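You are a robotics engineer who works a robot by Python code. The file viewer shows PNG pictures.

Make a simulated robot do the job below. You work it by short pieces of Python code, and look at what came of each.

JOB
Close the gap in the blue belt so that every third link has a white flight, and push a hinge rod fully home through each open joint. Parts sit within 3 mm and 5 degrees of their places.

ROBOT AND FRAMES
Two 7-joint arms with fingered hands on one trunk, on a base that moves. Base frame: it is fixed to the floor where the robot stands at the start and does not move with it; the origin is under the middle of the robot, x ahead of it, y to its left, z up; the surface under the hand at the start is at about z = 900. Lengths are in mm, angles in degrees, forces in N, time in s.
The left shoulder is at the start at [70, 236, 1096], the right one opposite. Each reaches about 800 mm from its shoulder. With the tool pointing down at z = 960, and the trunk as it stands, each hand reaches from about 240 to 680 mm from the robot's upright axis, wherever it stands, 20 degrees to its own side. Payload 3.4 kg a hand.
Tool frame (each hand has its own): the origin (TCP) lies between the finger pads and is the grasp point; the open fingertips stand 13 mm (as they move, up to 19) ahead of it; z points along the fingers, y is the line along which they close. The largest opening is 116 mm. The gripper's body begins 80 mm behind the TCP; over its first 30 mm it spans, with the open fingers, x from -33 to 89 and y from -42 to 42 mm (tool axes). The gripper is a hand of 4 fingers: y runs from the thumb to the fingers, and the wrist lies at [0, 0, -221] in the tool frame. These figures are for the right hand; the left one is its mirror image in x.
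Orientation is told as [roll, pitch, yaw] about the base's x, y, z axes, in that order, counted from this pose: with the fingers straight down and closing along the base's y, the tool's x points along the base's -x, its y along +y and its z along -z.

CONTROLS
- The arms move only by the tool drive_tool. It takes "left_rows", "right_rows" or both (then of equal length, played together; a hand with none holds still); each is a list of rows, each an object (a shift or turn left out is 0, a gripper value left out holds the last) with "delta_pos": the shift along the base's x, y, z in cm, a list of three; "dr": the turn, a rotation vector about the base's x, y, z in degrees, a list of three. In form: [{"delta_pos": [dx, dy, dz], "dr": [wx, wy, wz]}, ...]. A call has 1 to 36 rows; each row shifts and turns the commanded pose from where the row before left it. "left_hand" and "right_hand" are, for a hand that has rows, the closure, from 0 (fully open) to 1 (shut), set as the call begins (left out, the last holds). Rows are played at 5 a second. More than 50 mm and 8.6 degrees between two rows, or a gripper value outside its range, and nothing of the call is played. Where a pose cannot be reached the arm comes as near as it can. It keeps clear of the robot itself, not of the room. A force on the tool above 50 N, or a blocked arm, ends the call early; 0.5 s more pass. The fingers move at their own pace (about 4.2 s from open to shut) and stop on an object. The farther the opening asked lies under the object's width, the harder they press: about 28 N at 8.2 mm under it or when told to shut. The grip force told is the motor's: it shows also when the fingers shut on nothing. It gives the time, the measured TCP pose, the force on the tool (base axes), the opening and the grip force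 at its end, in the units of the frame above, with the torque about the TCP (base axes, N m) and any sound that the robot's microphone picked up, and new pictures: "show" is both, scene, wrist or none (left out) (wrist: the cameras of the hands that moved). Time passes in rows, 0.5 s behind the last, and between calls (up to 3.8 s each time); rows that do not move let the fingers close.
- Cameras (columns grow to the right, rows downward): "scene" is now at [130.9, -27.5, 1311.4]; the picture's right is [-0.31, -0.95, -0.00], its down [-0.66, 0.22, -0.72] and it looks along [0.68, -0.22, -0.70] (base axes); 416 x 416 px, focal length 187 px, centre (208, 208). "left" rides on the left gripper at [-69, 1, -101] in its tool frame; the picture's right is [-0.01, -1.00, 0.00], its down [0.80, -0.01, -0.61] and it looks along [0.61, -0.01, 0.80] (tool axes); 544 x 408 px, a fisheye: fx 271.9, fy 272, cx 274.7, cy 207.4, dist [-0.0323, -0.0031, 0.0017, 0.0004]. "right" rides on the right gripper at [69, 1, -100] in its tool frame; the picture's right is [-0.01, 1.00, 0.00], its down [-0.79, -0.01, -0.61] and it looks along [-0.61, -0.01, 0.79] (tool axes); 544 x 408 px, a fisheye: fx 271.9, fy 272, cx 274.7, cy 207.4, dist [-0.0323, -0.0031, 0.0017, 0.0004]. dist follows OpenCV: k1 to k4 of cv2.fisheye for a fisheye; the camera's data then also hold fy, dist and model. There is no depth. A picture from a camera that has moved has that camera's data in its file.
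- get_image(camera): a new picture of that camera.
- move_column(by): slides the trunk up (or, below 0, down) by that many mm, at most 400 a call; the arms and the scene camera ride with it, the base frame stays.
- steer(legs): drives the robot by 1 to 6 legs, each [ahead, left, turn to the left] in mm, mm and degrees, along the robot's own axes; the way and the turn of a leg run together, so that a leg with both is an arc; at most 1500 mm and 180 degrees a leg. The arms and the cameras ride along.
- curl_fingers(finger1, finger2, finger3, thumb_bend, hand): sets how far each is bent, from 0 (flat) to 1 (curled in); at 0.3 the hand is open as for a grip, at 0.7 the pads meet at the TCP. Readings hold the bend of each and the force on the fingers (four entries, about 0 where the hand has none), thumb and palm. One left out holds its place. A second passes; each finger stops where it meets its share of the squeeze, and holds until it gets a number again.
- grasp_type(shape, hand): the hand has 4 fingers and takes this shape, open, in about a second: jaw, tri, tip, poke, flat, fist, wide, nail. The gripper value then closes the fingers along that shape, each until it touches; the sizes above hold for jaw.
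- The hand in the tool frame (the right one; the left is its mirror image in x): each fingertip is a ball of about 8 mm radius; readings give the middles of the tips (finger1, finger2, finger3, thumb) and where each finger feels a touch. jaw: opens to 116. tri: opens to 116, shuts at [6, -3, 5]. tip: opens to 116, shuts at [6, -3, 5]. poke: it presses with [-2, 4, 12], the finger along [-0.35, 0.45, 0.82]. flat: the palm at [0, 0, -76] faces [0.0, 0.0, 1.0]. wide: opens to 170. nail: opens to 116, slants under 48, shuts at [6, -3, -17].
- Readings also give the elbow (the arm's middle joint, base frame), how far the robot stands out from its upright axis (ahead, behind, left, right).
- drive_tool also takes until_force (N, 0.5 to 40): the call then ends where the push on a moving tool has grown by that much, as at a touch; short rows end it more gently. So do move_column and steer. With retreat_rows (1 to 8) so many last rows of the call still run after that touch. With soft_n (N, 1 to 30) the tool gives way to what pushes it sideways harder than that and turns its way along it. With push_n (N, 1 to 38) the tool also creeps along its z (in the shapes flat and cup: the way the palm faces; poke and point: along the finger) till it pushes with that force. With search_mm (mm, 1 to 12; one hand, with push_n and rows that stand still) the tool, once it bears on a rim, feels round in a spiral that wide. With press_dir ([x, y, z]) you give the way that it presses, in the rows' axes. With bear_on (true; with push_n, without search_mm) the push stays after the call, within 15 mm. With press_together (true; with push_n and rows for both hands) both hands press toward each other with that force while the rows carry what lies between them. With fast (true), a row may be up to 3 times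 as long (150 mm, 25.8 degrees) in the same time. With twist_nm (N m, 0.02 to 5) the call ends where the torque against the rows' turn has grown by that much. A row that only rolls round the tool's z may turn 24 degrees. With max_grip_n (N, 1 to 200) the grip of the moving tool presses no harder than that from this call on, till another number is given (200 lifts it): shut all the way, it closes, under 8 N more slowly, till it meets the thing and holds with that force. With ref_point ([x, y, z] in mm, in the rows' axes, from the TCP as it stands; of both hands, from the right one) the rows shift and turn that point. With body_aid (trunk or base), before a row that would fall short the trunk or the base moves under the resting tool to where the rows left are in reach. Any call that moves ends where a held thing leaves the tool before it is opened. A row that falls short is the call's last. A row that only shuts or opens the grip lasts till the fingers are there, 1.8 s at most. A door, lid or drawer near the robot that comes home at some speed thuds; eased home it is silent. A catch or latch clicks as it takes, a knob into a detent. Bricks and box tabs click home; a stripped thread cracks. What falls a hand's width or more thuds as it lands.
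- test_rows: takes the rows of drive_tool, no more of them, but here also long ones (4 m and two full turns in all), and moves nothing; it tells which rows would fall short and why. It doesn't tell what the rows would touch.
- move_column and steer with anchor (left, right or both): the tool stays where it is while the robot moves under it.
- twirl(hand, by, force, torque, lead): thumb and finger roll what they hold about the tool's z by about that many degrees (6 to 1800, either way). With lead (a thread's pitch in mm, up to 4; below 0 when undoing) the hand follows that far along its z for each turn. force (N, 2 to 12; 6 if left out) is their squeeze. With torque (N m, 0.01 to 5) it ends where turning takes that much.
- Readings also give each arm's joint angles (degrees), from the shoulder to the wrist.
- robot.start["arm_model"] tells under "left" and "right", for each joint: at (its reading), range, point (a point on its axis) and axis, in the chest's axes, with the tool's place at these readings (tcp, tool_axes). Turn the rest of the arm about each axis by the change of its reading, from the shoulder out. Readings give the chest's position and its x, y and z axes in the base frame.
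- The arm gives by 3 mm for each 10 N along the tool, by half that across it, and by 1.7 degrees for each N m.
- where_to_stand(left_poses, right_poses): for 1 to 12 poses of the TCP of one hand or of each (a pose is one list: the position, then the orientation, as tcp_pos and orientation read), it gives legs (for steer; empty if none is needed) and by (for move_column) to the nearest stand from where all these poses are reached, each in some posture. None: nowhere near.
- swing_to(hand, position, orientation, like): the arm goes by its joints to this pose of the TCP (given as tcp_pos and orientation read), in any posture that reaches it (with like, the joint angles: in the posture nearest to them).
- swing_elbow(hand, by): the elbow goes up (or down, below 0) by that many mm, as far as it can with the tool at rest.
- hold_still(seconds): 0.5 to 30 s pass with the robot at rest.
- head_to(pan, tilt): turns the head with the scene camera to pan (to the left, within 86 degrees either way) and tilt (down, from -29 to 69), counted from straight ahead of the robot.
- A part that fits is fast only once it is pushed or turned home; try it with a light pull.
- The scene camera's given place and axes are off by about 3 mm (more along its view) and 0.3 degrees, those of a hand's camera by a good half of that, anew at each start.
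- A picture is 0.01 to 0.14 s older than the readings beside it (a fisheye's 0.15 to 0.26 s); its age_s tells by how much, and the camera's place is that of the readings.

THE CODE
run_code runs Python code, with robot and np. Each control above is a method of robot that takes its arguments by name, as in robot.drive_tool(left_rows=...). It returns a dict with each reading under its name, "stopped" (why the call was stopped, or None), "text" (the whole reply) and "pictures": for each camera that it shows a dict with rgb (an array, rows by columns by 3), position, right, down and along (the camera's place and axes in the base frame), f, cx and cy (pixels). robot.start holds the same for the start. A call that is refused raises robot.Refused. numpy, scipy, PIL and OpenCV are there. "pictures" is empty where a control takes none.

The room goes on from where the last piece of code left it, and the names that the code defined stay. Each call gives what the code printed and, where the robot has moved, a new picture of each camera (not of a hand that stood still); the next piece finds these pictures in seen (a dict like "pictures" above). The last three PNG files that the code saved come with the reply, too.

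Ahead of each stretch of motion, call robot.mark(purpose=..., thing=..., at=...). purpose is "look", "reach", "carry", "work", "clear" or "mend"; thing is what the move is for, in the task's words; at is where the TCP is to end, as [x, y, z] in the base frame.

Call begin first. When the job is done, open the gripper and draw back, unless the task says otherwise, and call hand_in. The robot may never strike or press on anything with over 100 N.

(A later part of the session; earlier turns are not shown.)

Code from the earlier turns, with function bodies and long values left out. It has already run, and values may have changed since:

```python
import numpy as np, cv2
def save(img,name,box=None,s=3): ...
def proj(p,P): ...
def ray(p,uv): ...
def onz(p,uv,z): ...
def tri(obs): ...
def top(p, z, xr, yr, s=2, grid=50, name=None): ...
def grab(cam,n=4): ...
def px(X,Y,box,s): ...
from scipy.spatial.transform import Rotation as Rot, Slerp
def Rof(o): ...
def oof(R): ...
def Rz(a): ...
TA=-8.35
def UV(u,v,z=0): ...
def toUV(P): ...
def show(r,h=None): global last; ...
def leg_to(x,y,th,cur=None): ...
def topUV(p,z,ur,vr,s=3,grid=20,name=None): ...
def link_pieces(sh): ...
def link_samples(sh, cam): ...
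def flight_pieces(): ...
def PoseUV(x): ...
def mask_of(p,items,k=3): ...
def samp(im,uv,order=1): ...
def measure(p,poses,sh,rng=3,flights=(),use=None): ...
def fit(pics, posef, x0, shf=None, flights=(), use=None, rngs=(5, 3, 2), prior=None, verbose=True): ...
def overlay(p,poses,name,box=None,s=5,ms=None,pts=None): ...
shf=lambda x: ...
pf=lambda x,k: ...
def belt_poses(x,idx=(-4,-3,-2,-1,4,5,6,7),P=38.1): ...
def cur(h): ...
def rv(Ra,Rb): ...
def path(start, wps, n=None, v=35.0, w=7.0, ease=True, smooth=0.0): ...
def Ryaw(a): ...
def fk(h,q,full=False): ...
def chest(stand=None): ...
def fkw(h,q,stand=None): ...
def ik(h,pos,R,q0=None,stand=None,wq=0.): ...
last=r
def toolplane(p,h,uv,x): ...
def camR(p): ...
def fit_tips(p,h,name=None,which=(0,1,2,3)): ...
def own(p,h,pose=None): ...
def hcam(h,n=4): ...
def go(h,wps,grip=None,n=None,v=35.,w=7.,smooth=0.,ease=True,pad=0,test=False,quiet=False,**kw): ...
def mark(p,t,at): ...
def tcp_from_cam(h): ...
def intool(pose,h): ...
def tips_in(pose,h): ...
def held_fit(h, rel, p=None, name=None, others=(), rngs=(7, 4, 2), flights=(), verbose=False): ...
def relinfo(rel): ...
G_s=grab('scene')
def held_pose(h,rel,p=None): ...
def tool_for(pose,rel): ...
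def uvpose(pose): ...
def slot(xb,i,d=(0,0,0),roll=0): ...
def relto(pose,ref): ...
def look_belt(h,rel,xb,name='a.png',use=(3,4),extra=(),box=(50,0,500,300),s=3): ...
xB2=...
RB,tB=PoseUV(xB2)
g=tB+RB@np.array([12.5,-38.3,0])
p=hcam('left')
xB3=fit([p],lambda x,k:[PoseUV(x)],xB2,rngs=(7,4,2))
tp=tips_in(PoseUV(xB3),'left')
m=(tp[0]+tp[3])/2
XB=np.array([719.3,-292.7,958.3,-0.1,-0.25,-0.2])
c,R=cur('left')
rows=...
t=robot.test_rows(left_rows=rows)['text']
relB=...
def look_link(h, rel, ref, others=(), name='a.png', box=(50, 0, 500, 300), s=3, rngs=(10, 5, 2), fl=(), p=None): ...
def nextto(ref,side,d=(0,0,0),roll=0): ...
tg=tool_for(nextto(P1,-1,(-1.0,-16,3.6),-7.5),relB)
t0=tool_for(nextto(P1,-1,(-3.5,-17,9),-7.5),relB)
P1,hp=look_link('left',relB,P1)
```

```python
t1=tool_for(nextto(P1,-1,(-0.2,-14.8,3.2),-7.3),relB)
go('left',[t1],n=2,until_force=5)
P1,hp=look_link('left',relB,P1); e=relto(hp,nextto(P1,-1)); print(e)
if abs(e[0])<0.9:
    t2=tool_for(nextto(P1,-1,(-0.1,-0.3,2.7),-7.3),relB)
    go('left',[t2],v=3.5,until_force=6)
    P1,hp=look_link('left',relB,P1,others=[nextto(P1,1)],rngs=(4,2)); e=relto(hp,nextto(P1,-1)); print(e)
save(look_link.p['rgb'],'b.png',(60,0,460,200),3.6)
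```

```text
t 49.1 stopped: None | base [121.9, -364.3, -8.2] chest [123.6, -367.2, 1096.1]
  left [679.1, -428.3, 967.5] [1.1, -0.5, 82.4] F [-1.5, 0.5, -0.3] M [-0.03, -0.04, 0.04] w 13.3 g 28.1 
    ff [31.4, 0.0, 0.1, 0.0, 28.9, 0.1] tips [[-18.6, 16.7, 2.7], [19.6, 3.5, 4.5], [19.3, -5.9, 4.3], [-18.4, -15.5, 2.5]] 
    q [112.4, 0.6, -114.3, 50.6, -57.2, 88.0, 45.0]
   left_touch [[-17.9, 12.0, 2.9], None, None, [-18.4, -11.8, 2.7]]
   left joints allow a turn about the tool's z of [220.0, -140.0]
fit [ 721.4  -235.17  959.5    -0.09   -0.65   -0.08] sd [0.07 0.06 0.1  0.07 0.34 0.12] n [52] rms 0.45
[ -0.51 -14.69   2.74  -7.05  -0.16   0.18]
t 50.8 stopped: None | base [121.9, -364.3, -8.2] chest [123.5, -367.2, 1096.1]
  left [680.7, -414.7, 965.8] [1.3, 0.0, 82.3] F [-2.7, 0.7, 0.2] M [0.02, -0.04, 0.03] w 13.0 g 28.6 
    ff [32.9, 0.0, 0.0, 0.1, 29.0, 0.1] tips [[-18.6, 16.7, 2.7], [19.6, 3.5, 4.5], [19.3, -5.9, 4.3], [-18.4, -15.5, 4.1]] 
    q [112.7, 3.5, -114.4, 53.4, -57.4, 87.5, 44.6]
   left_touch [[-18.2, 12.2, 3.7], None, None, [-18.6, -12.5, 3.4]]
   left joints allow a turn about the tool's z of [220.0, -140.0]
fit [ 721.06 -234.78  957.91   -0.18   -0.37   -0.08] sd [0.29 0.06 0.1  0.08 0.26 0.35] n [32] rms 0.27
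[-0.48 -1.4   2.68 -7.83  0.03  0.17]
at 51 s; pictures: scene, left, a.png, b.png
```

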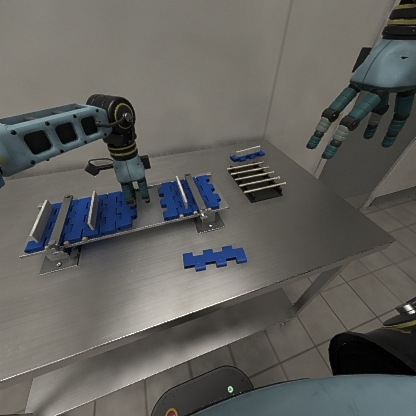

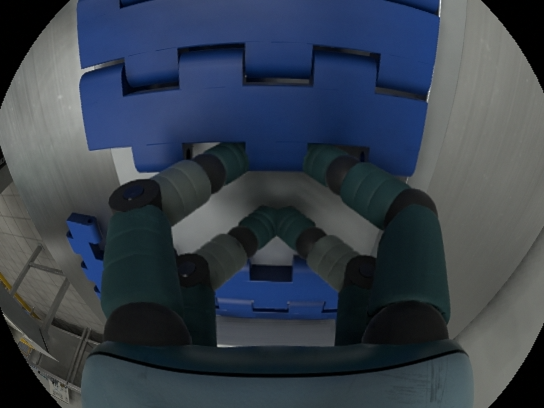

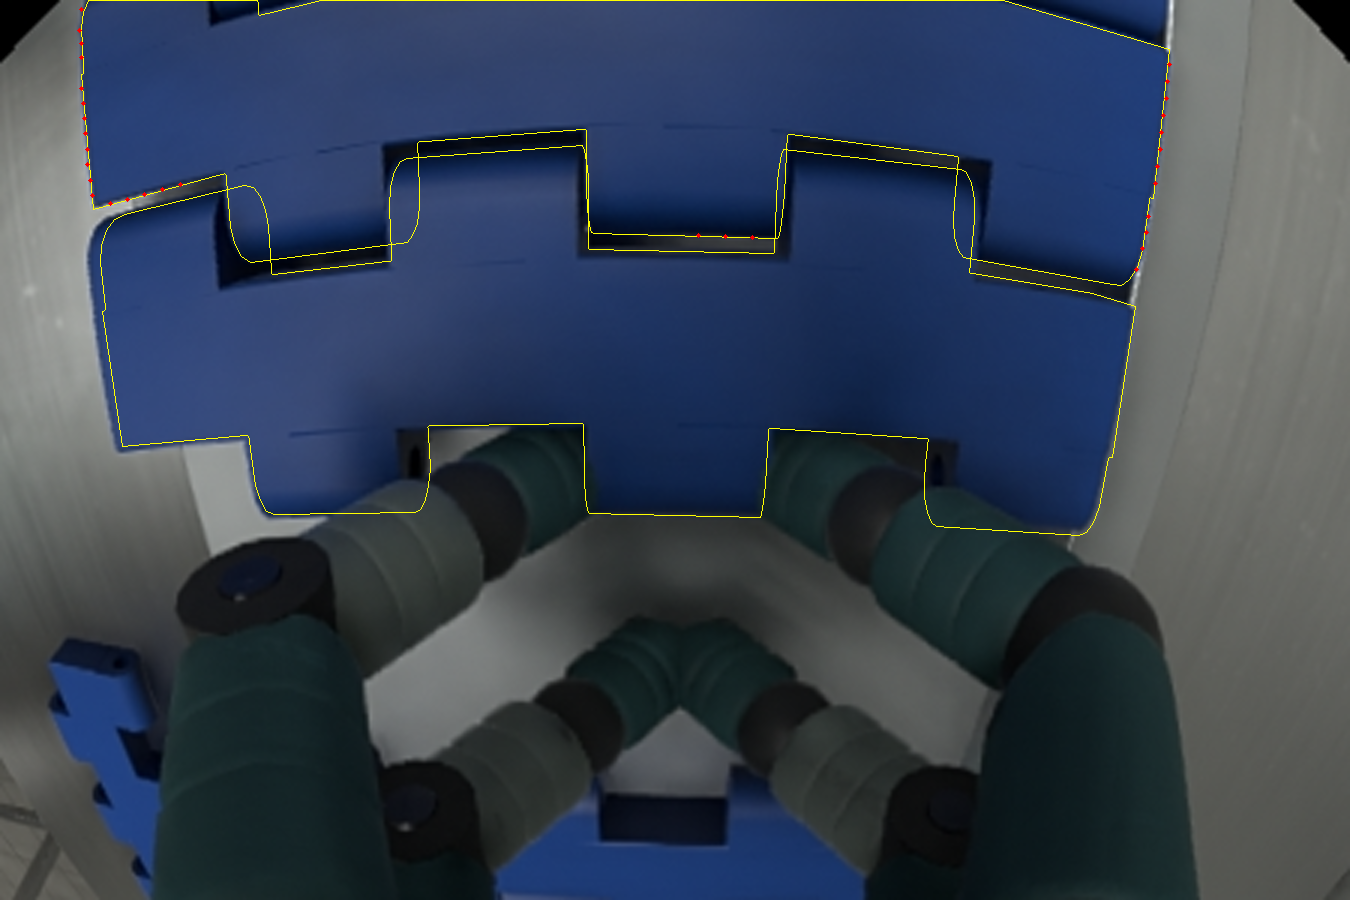

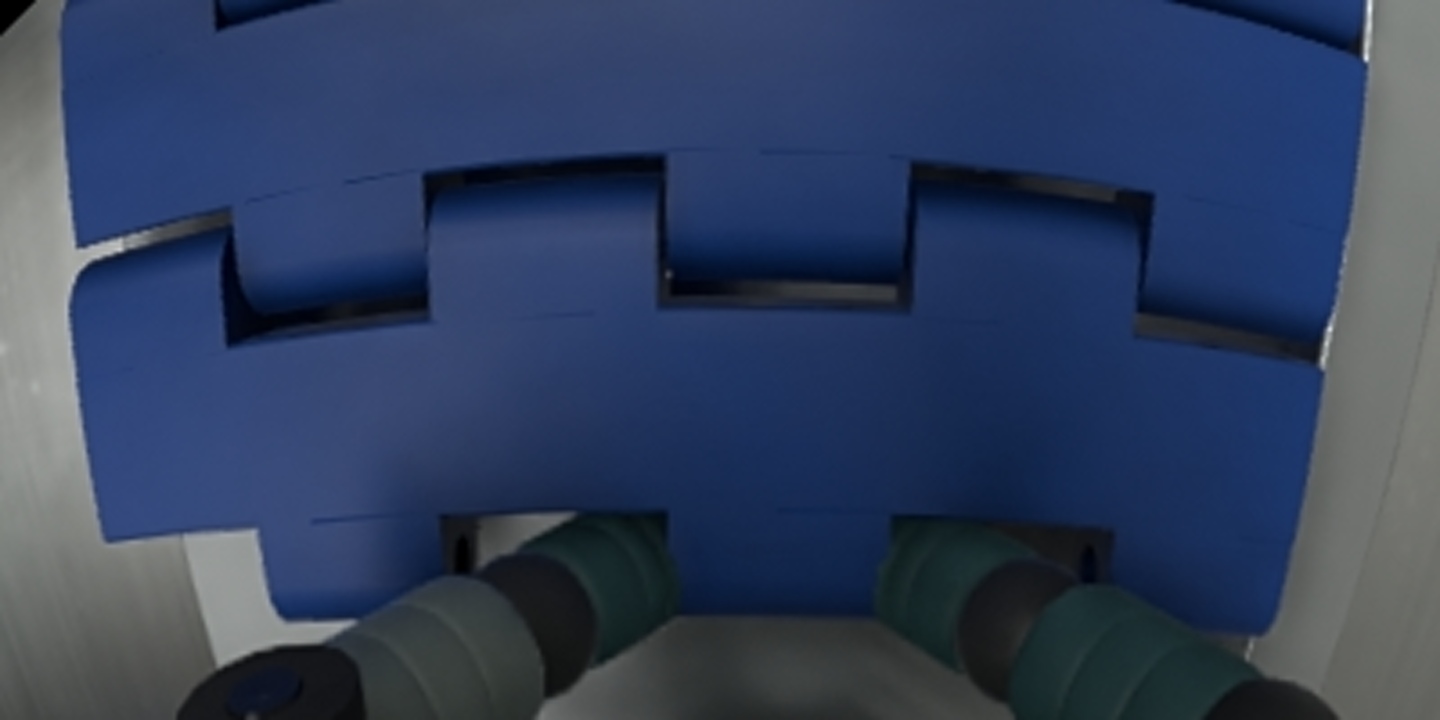

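```python
c,R=cur('left'); go('left',[(c+UV(-0.2,1.1,-0.3),R)],n=1,until_force=6)
P1,hp=look_link('left',relB,P1,others=[nextto(P1,1)],rngs=(5,2)); e=relto(hp,nextto(P1,-1)); print(e)
save(look_link.p['rgb'],'b.png',(60,0,460,200),3.6)
if e[1]>-0.8:
    mark('clear','plain blue link',c+UV(0,-5,60))
    r=robot.drive_tool(left_rows=[{}]*5,left_hand=0.738); show(r,'left')
    p=hcam('left'); save(p['rgb'],'c.png',(60,0,460,200),3.6)
```

```text
t 51.4 stopped: None | base [121.9, -364.3, -8.2] chest [123.5, -367.3, 1096.1]
  left [680.9, -413.7, 965.9] [1.4, 0.0, 82.3] F [-4.1, -1.1, -0.7] M [-0.02, 0.04, 0.08] w 13.0 g 28.1 
    ff [32.7, 0.0, 0.1, 0.1, 28.9, 0.1] tips [[-18.6, 16.7, 2.7], [19.6, 3.5, 4.5], [19.3, -5.9, 4.3], [-18.4, -15.5, 4.1]] 
    q [112.8, 3.7, -114.4, 53.6, -57.4, 87.5, 44.6]
   left_touch [[-17.5, 11.7, 2.6], None, None, [-18.1, -12.0, 2.6]]
   left joints allow a turn about the tool's z of [220.0, -140.0]
fit [ 721.07 -235.09  957.83    0.27   -0.13   -0.08] sd [0.26 0.94 0.09 0.22 0.23 0.32] n [24] rms 0.24
[-0.74 -0.06  3.06 -8.07  0.13 -0.27]
t 53.7 stopped: None | base [121.9, -364.3, -8.2] chest [123.9, -367.6, 1096.1]
  left [680.8, -412.5, 965.8] [1.3, 0.0, 82.3] F [-1.4, -1.3, 1.1] M [0.02, -0.01, -0.01] w 24.6 g 1.6 
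    ff [1.4, 0.0, 0.0, 0.0, 0.8, 0.1] tips [[-19.6, 19.3, 4.1], [19.5, 14.4, 3.4], [19.3, -14.1, 2.9], [-18.0, -19.2, 4.9]] 
    q [112.8, 3.9, -114.4, 53.7, -57.5, 87.4, 44.6]
   left_mean force [-1.07, -1.92, -0.16]
   left_touch [[-22.5, 17.3, 4.3], None, None, [-24.8, -20.2, 3.6]]
   right_mean force [-0.13, -0.02, -0.21]
   left joints allow a turn about the tool's z of [220.0, -140.0]
at 54 s; pictures: scene, left, a.png, b.png, c.png
```

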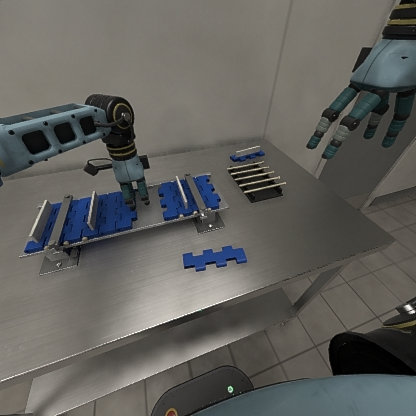

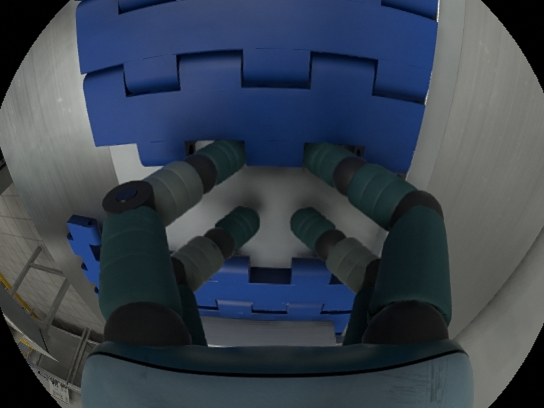

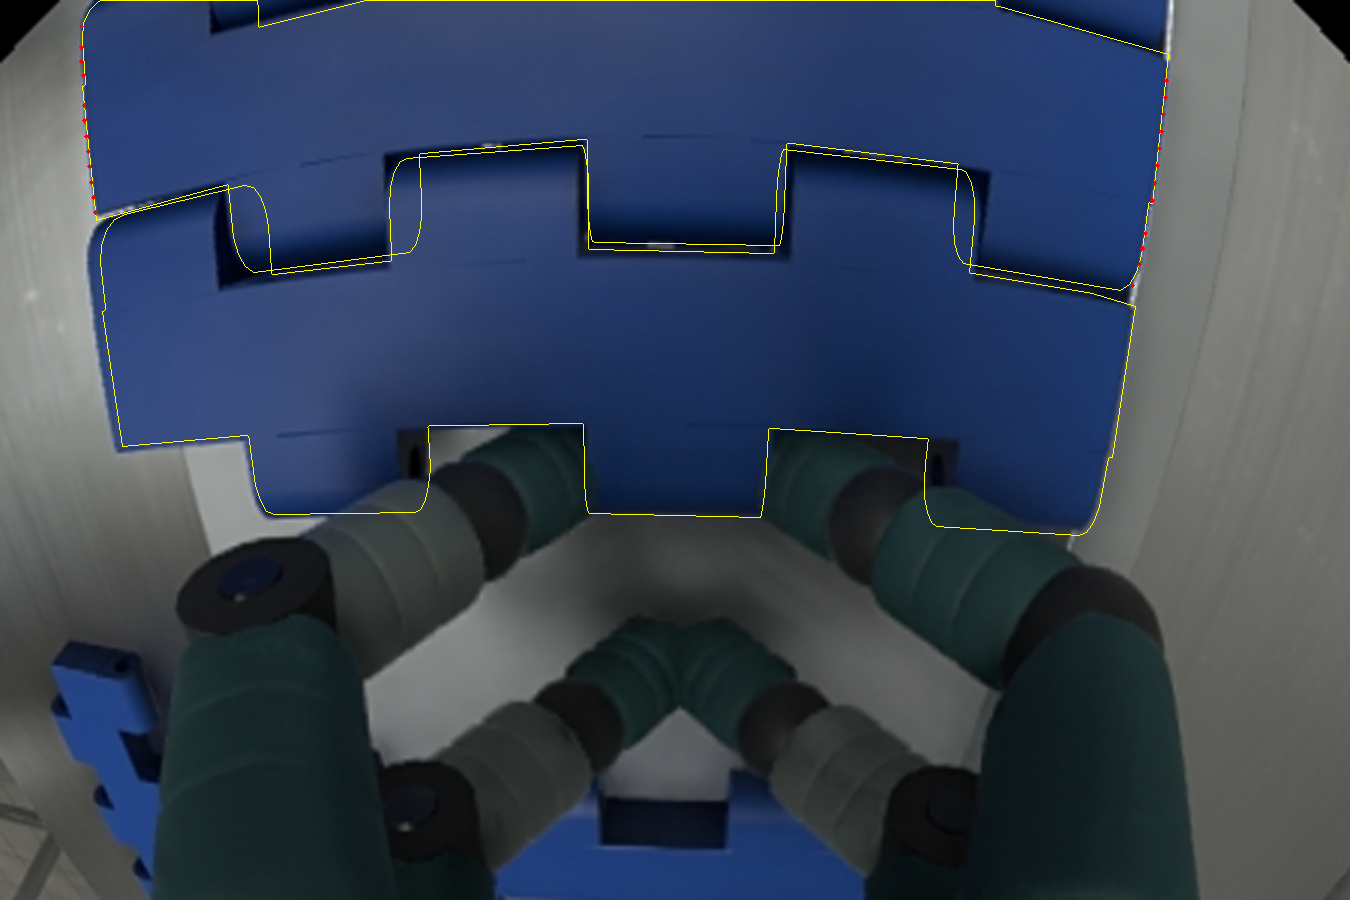

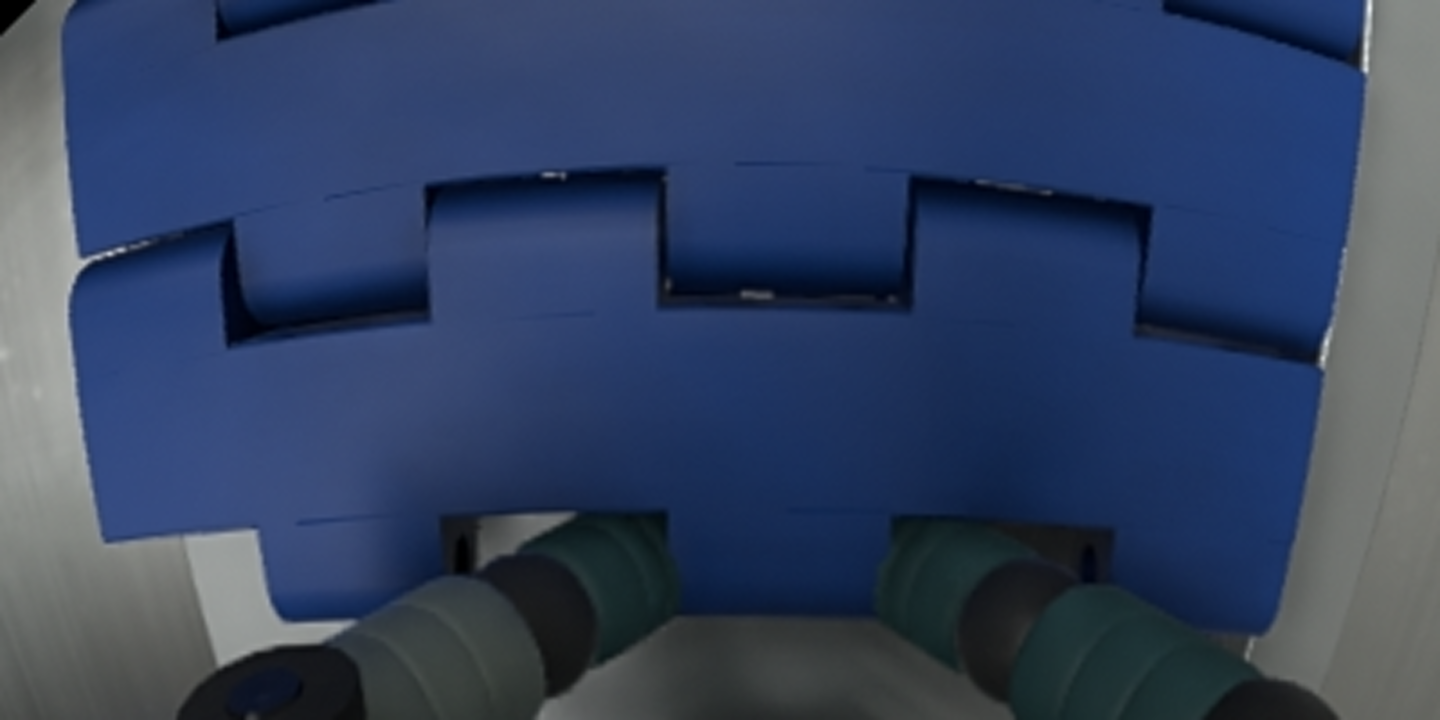

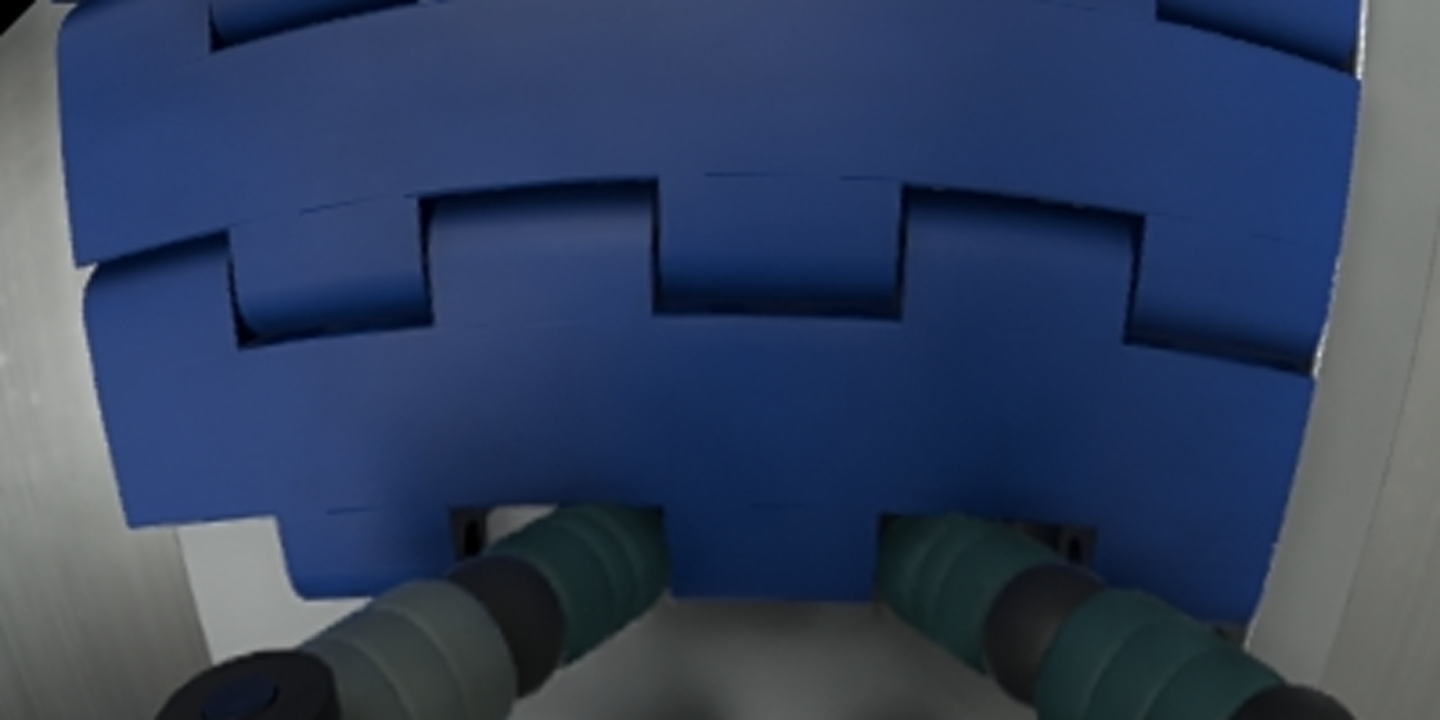

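```python
G_r2=hcam('right',6)
save(G_r2['rgb'],'a.png',(205,170,345,315),8)
topUV(G_r2,925,(660,1000),(-880,-600),3.5,name='b.png')
save(G_s['rgb'],'c.png',(218,138,298,212),12)
```

```text
at 54 s; pictures: a.png, b.png, c.png
```

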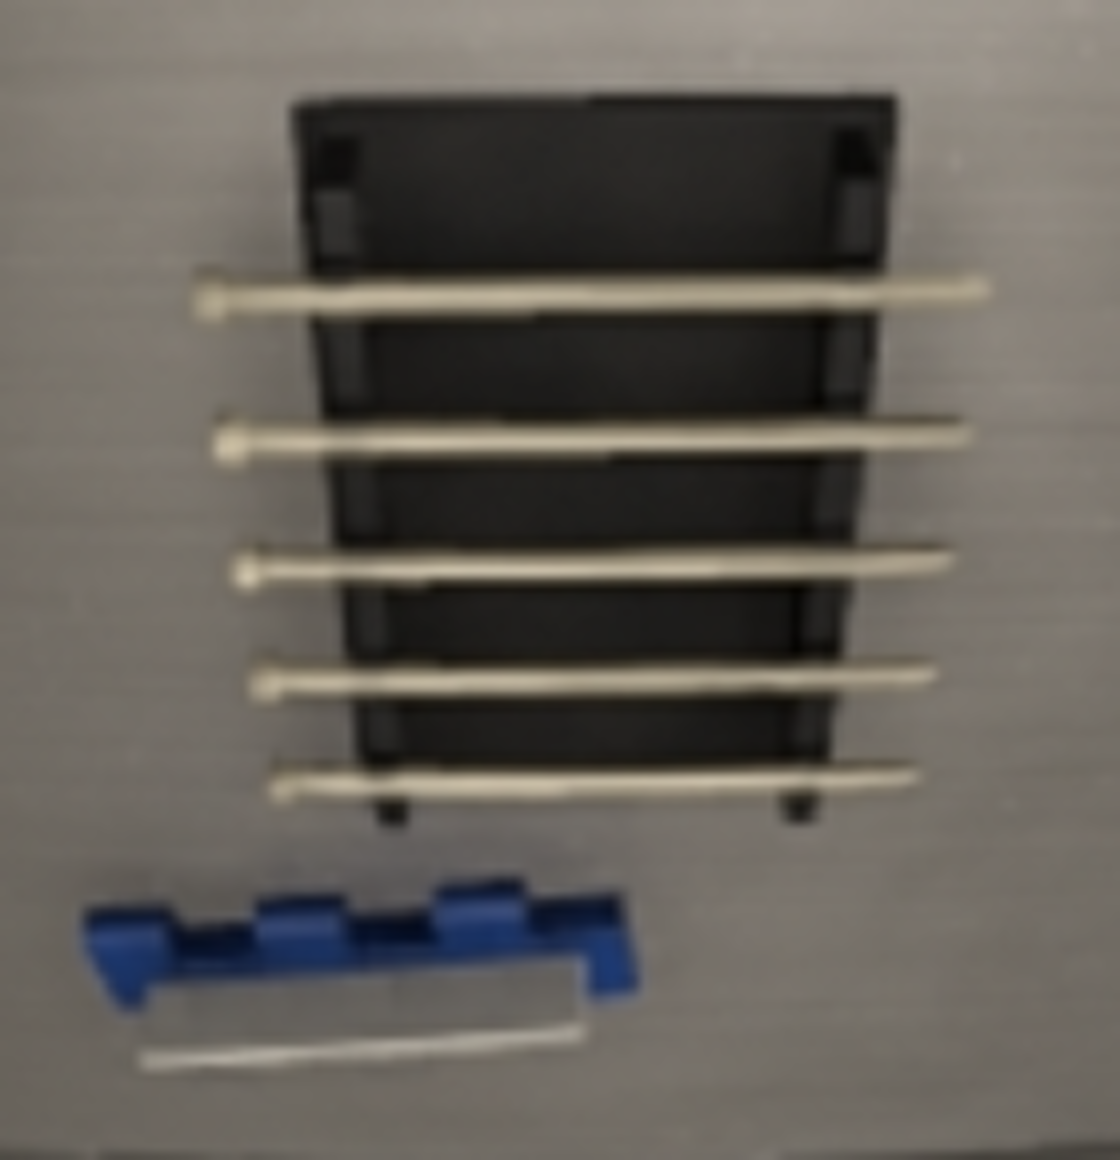

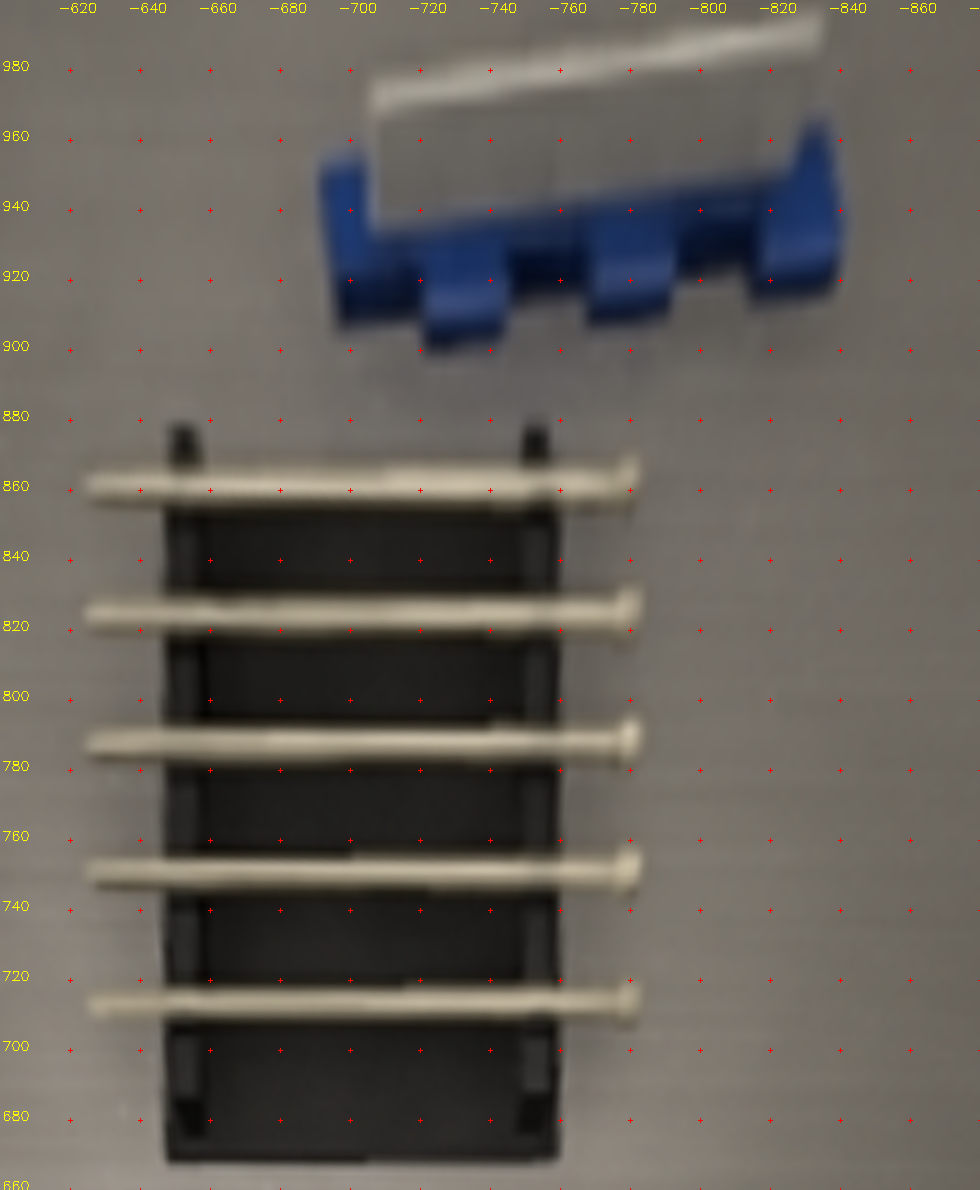

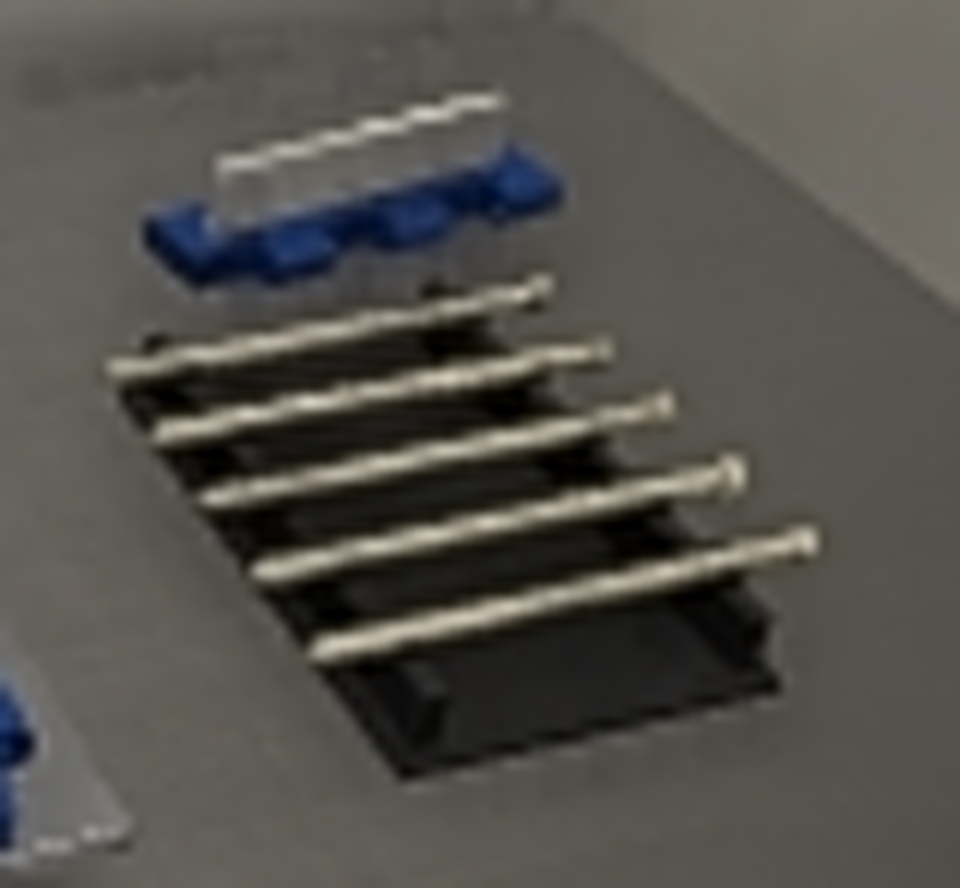

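```python
xF=fit([G_r2],lambda x,k:[PoseUV([x[0],x[1],907,x[2]])],[953,-768,-82],flights=(0,),rngs=(7,4,2)); overlay(G_r2,[PoseUV([xF[0],xF[1],907,xF[2]])],'a.png',ms=fit.ms[0])
fit([G_s],lambda x,k:[PoseUV([x[0],x[1],907,x[2]])],xF,flights=(0,),rngs=(3,2))
xC=fit([G_r2],lambda x,k:[PoseUV([x[0],x[1],907,x[2]])],[530,-461,83]); fit([G_s],lambda x,k:[PoseUV([x[0],x[1],907,x[2]])],xC)
for a,b in [((210,300),(808,540)),((988,286),(310,655)),((283,788),(545,288)),((920,775),(106,369))]:
    X,e=tri([(G_r2,px(*a,(205,170),8)),(G_s,px(*b,(218,138),12))]); print(toUV(X).round(1),e)
def lean(R,deg,az): # lean the tool so that it points toward table azimuth az
    ax=Rz(TA+az)@np.array([0,-1.,0]); return Rot.from_rotvec(ax*np.radians(deg)).as_matrix()@R
for st in [None,(143,-540,42,1096),(148,-611,55,1096)]:
  print(st); q=[100,45,-100,60,-80,90,100]
  for nm,p,R in [('C',UV(570,-453,914),Ryaw(TA-7)),('overC',UV(570,-453,1030),Ryaw(TA-7)),('overP4',UV(707,-312,1035),Ryaw(TA+90)),('P4',UV(707,-312,966),Ryaw(TA+90)),
    ('F',UV(xF[0],xF[1],932),lean(Ryaw(TA+98),14,8)),('F7',UV(xF[0],xF[1],932),lean(Ryaw(TA+98),7,8)),('overF',UV(xF[0],xF[1],975),lean(Ryaw(TA+98),14,8)),('P3',UV(719,-311,985),Ryaw(TA)),('rod1',UV(707,-718,935),Ryaw(TA+90)),('rod5',UV(851,-718,935),Ryaw(TA+90)),
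    ('J0',UV(620,-216,962),Ryaw(TA)),('J0b',UV(520,-216,962),Ryaw(TA)),('J4b',UV(520,-368,962),Ryaw(TA))]:
    q2,e=ik('right',p,R,q,st); print('  ',nm,q2.round(),round(e,1))
    if e<1:q=q2
```

```text
fit [ 960.35 -768.12  -81.45] sd [0.18 0.13 0.22] n [79] rms 0.25
fit [ 960.47 -764.22  -81.3 ] sd [0.24 0.3  0.28] n [74] rms 0.19
fit [ 527.24 -459.93   83.38] sd [0.06 0.08 0.07] n [126] rms 0.23
fit [ 530.73 -459.49   83.46] sd [0.07 0.07 0.09] n [143] rms 0.18
[ 711.7 -778.1  930.4] [array([0.3, 0.8]), array([0.2, 0.3])]
[ 713.4 -625.   926.2] [array([0.3, 1. ]), array([0.2, 0.4])]
[ 857.6 -777.8  930.5] [array([0. , 0.1]), array([0. , 0.1])]
[ 858.3 -624.3  928.8] [array([0.1, 0.5]), array([0.1, 0.3])]
None
   C [ 117.   39. -111.  117.  -73.   78.  170.] 0.0
   overC [ 135.   36. -111.  109.  -55.   86.  162.] 0.0
   overP4 [ 114.   -7. -101.   42.  -64.   99.   49.] 0.0
   P4 [ 107.   -2. -100.   53.  -70.   92.   54.] 0.0
   F [ 93.  22. -95.  11. -83.  61. -19.] 72.3
   F7 [ 94.  21. -96.  11. -85.  64. -18.] 86.7
   overF [ 97.  22. -96.  11. -83.  64. -18.] 74.3
   P3 [ 111.   -7. -107.   44.  -62.   92.  138.] 0.0
   rod1 [ 105.   57. -101.   77.  -83.   93.   20.] 0.0
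   rod5 [  97.   19. -102.   11.  -80.   87.   -7.] 28.1
   J0 [ 112.  -13. -103.   59.  -62.   86.  159.] 0.0
   J0b [ 131.  -11. -110.   85.  -45.   71.  170.] 0.0
   J4b [ 137.   19. -117.  115.  -50.   67.  167.] 0.0
(143, -540, 42, 1096)
   C [ 145.   49. -147.  117.  -54.   70.  172.] 41.5
   overC [ 163.   42. -147.  114.  -42.   81.  172.] 25.8
   overP4 [ 116.   28. -107.   60.  -68.   98.   73.] 0.0
   P4 [ 108.   32. -104.   68.  -74.   92.   76.] 0.0
   F [ 96.  72. -85.  36. -97.  84.  -2.] 0.0
   F7 [ 98.  58. -88.  11. -97.  87. -13.] 7.4
   overF [105.  68. -89.  31. -99.  88.  -4.] 0.0
   P3 [ 114.   29. -112.   62.  -67.   91.  162.] 0.0
   rod1 [ 74. 112. -68. 114. -81.  94.  46.] 0.0
   rod5 [ 92.  84. -81.  71. -93. 100.  28.] 0.0
   J0 [ 115.    9. -120.   58.  -55.   84.  172.] 0.0
   J0b [ 137.   -6. -144.   76.  -21.   66.  172.] 0.0
   J4b [ 155.   18. -147.  113.  -30.   59.  172.] 13.1
(148, -611, 55, 1096)
   C [ 143.   60. -147.  113.  -57.   76.  172.] 64.0
   overC [ 160.   50. -147.  108.  -44.   88.  172.] 55.0
   overP4 [ 117.   37. -108.   62.  -71.  100.   79.] 0.0
   P4 [ 109.   42. -104.   70.  -76.   94.   82.] 0.0
   F [ 63.  95. -56.  57. -94.  83.  10.] 0.0
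   F7 [  93.   84.  -78.   41. -101.   93.    3.] 0.0
   overF [  42.   93.  -25.   54. -101.   91.    8.] 0.0
   P3 [102.  41. -90.  65. -85. 101. 169.] 0.0
   rod1 [ 64. 130. -65. 122. -74.  85.  49.] 0.0
   rod5 [ 20. 117. -39.  82. -62.  78.  30.] 0.0
   J0 [-66. 147.  66.  72. -63.  77. 172.] 43.7
   J0b [-62. 147.  63.  83. -53.  70. 172.] 73.0
   J4b [-25. 147.  26. 114. -34.  59. 172.] 38.2
at 54 s; pictures: a.png
```

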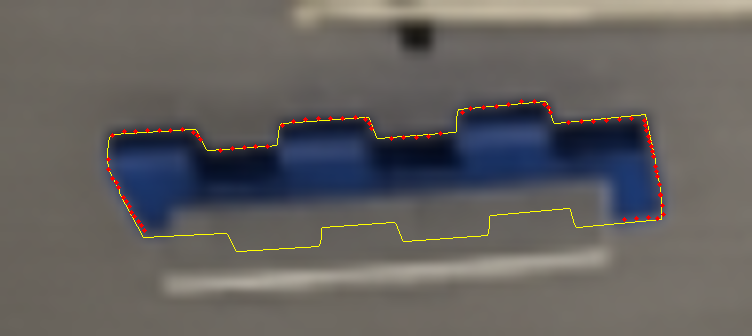

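```python
c,R=cur('left'); park=UV(610,-100,1045)
mark('clear','plain blue link',park)
r=robot.drive_tool(left_rows=path((c,R),[(c+UV(-0.8,0,0),R)],n=1)+[{}]*2,left_hand=0.738); show(r,'left')
tp=np.array(r['left_fingertips'])
p=hcam('left',2); save(p['rgb'],'c.png',(60,0,460,200),3.6)
if max(r['left_finger forces'])<2.5 and tp[0,1]-tp[3,1]>43:
    c,R=cur('left'); s1=(c+UV(0,-7,14),R)
    rows=path((c,R),[(c+UV(0,-3,1),R),s1],n=3,ease=False)+path(s1,[(c+UV(0,-6,70),R),(park,lean(Ryaw(TA+90),8,-90))],v=30,smooth=15)
    r=robot.drive_tool(left_rows=rows); show(r,'left')
    J_s=grab('scene'); save(J_s['rgb'],'b.png',(0,140,260,290),5.5)
```

```text
t 54.9 stopped: None | base [121.9, -364.3, -8.2] chest [124.1, -367.6, 1096.1]
  left [680.3, -412.4, 965.5] [1.3, 0.0, 82.3] F [0.1, -1.8, 0.6] M [0.03, 0.01, 0.02] w 27.4 g 0.7 
    ff [1.0, 0.0, 0.0, 0.0, 0.9, 0.0] tips [[-19.8, 21.0, 4.7], [19.6, 20.9, 5.0], [19.4, -22.1, 4.1], [-18.8, -22.4, 4.9]] 
    q [112.9, 4.0, -114.4, 54.1, -57.5, 87.3, 44.7]
   left_mean force [-0.14, -1.78, 0.46]
   left_touch [[-25.7, 22.1, 2.9], None, None, [-24.4, -22.7, 3.3]]
   right_mean force [0.1, 0.34, 0.09]
   left joints allow a turn about the tool's z of [220.0, -140.0]
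t 59.1 stopped: None | base [121.9, -364.3, -8.2] chest [123.6, -364.3, 1094.8]
  left [589.9, -186.3, 1045.8] [0.1, 7.9, 81.7] F [0.4, -0.1, 0.6] M [0.04, -0.03, 0.04] w 30.7 g 0.2 
    ff [0.0, 0.1, 0.0, 0.0, 0.0, 0.0] tips [[-18.8, 23.4, 5.6], [17.8, 23.8, 4.7], [19.4, -23.5, 3.9], [-18.6, -23.4, 4.5]] 
    q [136.5, 57.5, -116.5, 102.8, -58.1, 93.2, 42.0]
   left joints allow a turn about the tool's z of [220.0, -140.0]
at 59 s; pictures: scene, left, c.png, b.png
```

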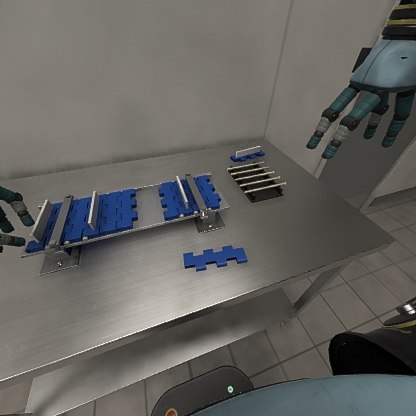

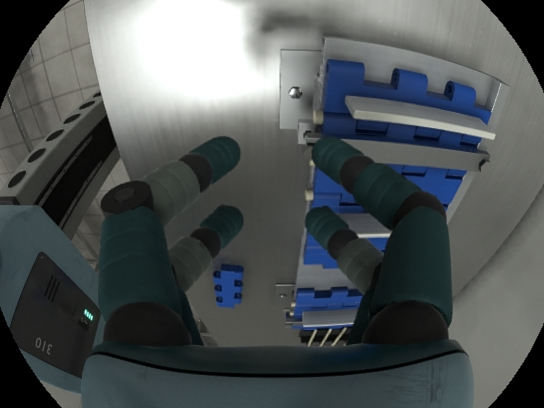

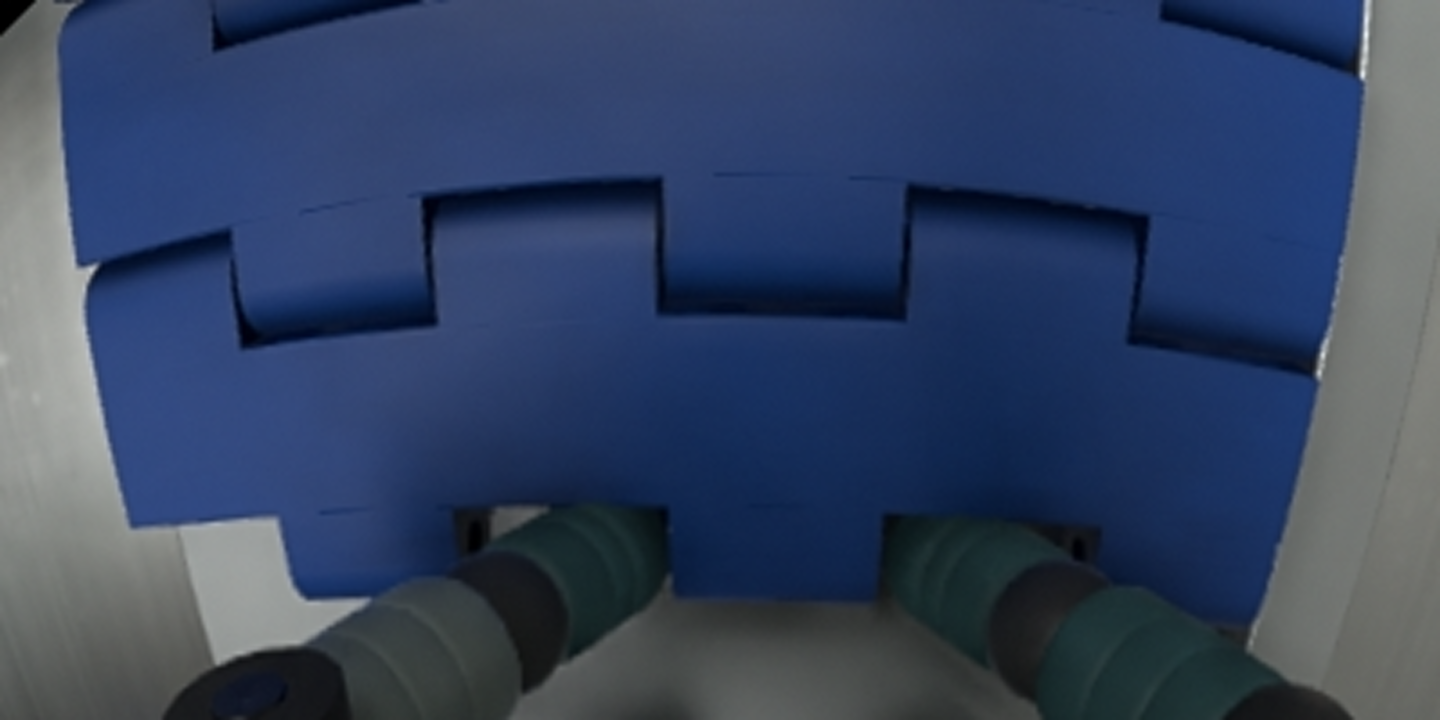

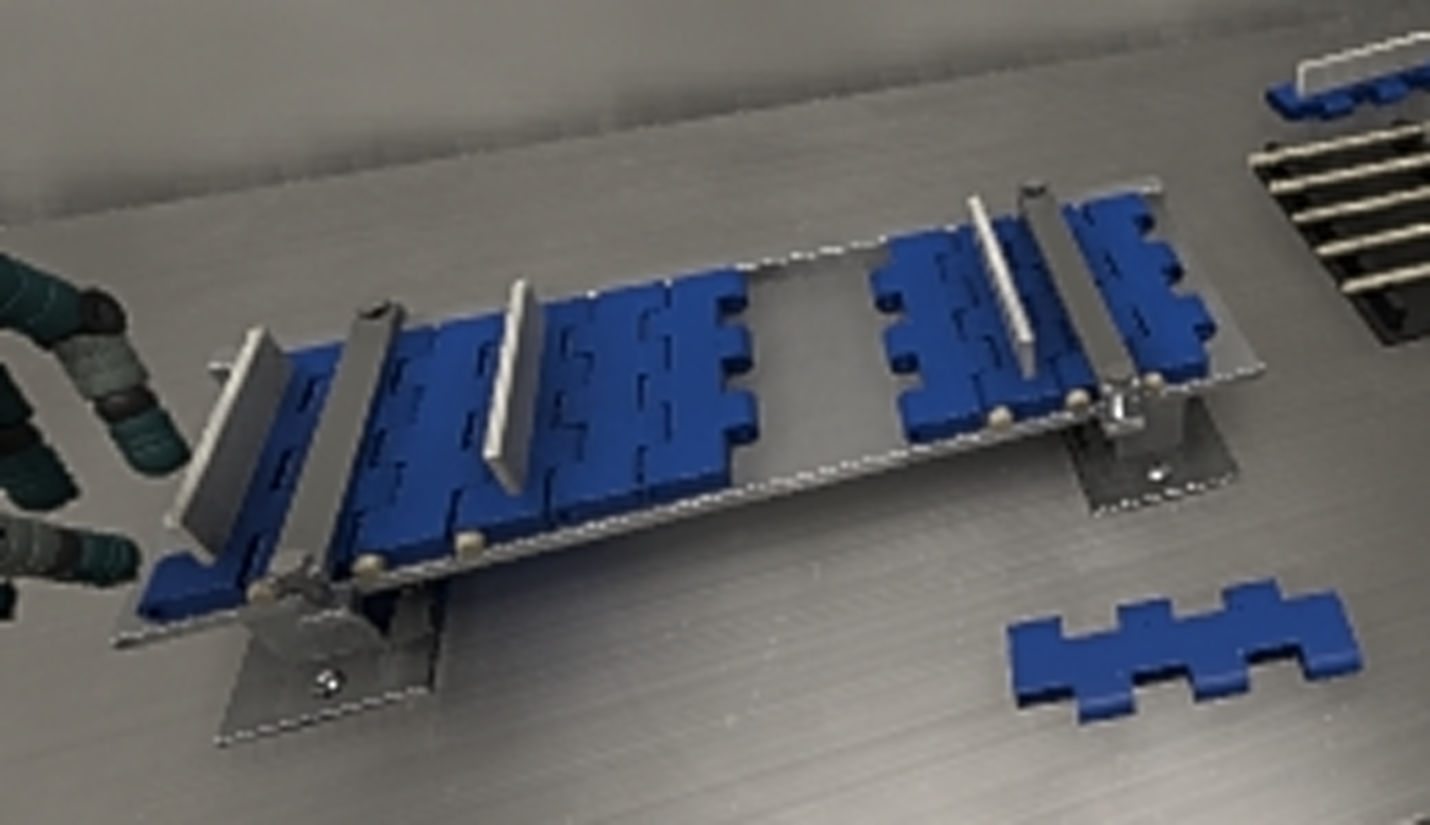

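```python
xC=np.array([529,-459.8,907,83.4]); RC,tC=PoseUV(xC)
# link frame: +t is the near side; pinch the far (-t) knuckle, camera on the +t side
gC=tC+RC@np.array([12.5,-38.5,0]); gC[2]=1000; RgC=Ryaw(TA+xC[3]-90); print(toUV(gC),oof(RgC))
qC,e=ik('right',gC,RgC,[130,38,-120,110,-60,80,160]); print(qC.round(),e)
q0=np.array(last['right_joint angles'])
for a in np.linspace(0,1,9):
    p,R,pts=fkw('right',q0+(qC-q0)*a); print(toUV(p).round(),oof(R).round(),'elbow',toUV(pts[3]).round())
rows=path(cur('right'),[(gC,RgC),(gC-[0,0,86],RgC)],v=60); print(robot.test_rows(right_rows=rows)['text'])
rows=path(cur('right'),[(gC,RgC),(gC-[0,0,86],RgC),(gC+[0,0,35],RgC),(UV(707,-296,1035),Ryaw(TA+90)),(UV(707,-296,966),Ryaw(TA+90))],v=60,w=20); print(len(rows),robot.test_rows(right_rows=rows)['text'])
print(robot.where_to_stand(right_poses=[list(gC-[0,0,86])+list(oof(RgC)),list(UV(707,-296,1000))+[0,0,TA+90],list(UV(707,-296,966))+[0,0,TA+90]])['text'])
```

```text
[ 568.68156586 -451.80792072 1000.        ] [  0.     0.   -14.95]
[ 131.   37. -112.  112.  -59.   84.  163.] 0.003084934481646594
[ 524. -704. 1166.] [ 0. -0. -8.] elbow [ 242. -770. 1291.]
[ 514. -747. 1135.] [ 13.  -2. -21.] elbow [ 212. -810. 1237.]
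[ 523. -748. 1092.] [ 25.   1. -27.] elbow [ 212. -837. 1178.]
[ 547. -709. 1057.] [ 34.   5. -27.] elbow [ 241. -850. 1127.]
[ 571. -642. 1040.] [ 38.   9. -22.] elbow [ 291. -848. 1099.]
[ 582. -564. 1034.] [ 36.  11. -17.] elbow [ 347. -831. 1099.]
[ 578. -496. 1029.] [ 28.  11. -12.] elbow [ 396. -803. 1129.]
[ 568. -454. 1016.] [ 15.   7. -12.] elbow [ 425. -765. 1180.]
[ 569. -452. 1000.] [  0.   0. -15.] elbow [ 427. -721. 1241.]
every row is in reach
right fingertips at the last pose, as now bent (base frame): [[494.0, -461.0, 909.0], [531.0, -471.0, 909.0], [497.0, -599.0, 909.0], [460.0, -589.0, 909.0]]
17 right hand would fall short: row 11, 12, 13, 14, 15, 16, 17 (row 11: joint 1, 2 at its end (1 is at the shoulder); short by 19.0 mm and 9.0 degrees; another posture of the arm reaches the last pose; with body_aid the robot looks for a place from which the rows are in reach)
right fingertips at the last pose, as now bent (base frame): [[587.0, -405.0, 961.0], [592.0, -368.0, 961.0], [723.0, -387.0, 961.0], [717.0, -425.0, 961.0]]
legs: [[0.0, 75.0, 0.0], [0.0, 0.0, 15.0]]
by: 0.0
at 59 s; pictures: scene
```

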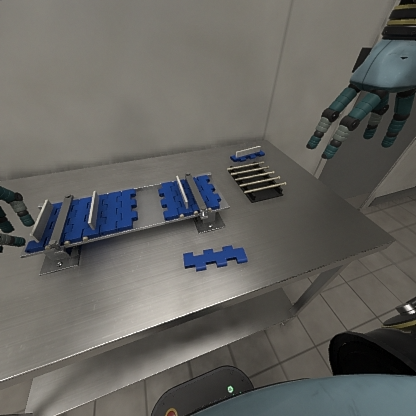

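```python
pre=gC+UV(-25,0,20); qC,e=ik('right',pre,RgC,qC); print(qC.round(),e)
mark('reach','plain blue link',[gC[0],gC[1],914])
r=robot.swing_to(hand='right',position=pre.tolist(),orientation=oof(RgC).tolist(),like=qC.tolist()); show(r,'right')
r=robot.curl_fingers(hand='right',finger1=0.6,thumb_bend=0.6,finger2=0.0,finger3=0.0); show(r,'right'); print(r['right_bend'])
```

```text
[ 136.   39. -111.  116.  -55.   85.  165.] 0.0032863912237914446
t 63.2 stopped: None | base [121.9, -364.3, -8.2] chest [123.3, -364.0, 1095.0]
  right [472.7, -526.5, 1019.6] [-0.2, 0.1, -14.8] F [-0.2, -0.2, 1.0] M [0.03, 0.0, -0.02] w 116.0 g 0.0 
    ff [0.0, 0.1, 0.1, 0.0, 0.1, 0.1] tips [[18.7, 66.3, 5.3], [-19.0, 65.8, 5.5], [-18.9, -65.7, 5.0], [18.4, -65.2, 5.2]] 
    q [134.4, 38.8, -109.2, 115.8, -55.2, 85.8, 166.3]
t 64.5 stopped: None | base [121.9, -364.3, -8.2] chest [123.3, -364.0, 1095.0]
  right [472.6, -526.6, 1019.7] [-0.2, 0.1, -14.8] F [-0.4, 0.1, -0.3] M [0.02, 0.02, -0.02] w 34.3 g 0.1 
    ff [0.0, 0.0, 0.0, 0.0, 0.1, 0.1] tips [[18.9, 27.0, 7.2], [-18.8, 91.6, -11.1], [-18.7, -91.4, -10.4], [19.1, -21.9, 4.0]] 
    q [134.4, 38.8, -109.2, 115.8, -55.2, 85.8, 166.3]
   left_mean force [0.14, 0.09, 0.05]
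   right_mean force [0.06, -0.08, -0.03]
[0.56, 0.01, 0.01, 0.6]
at 65 s; pictures: scene, right
```

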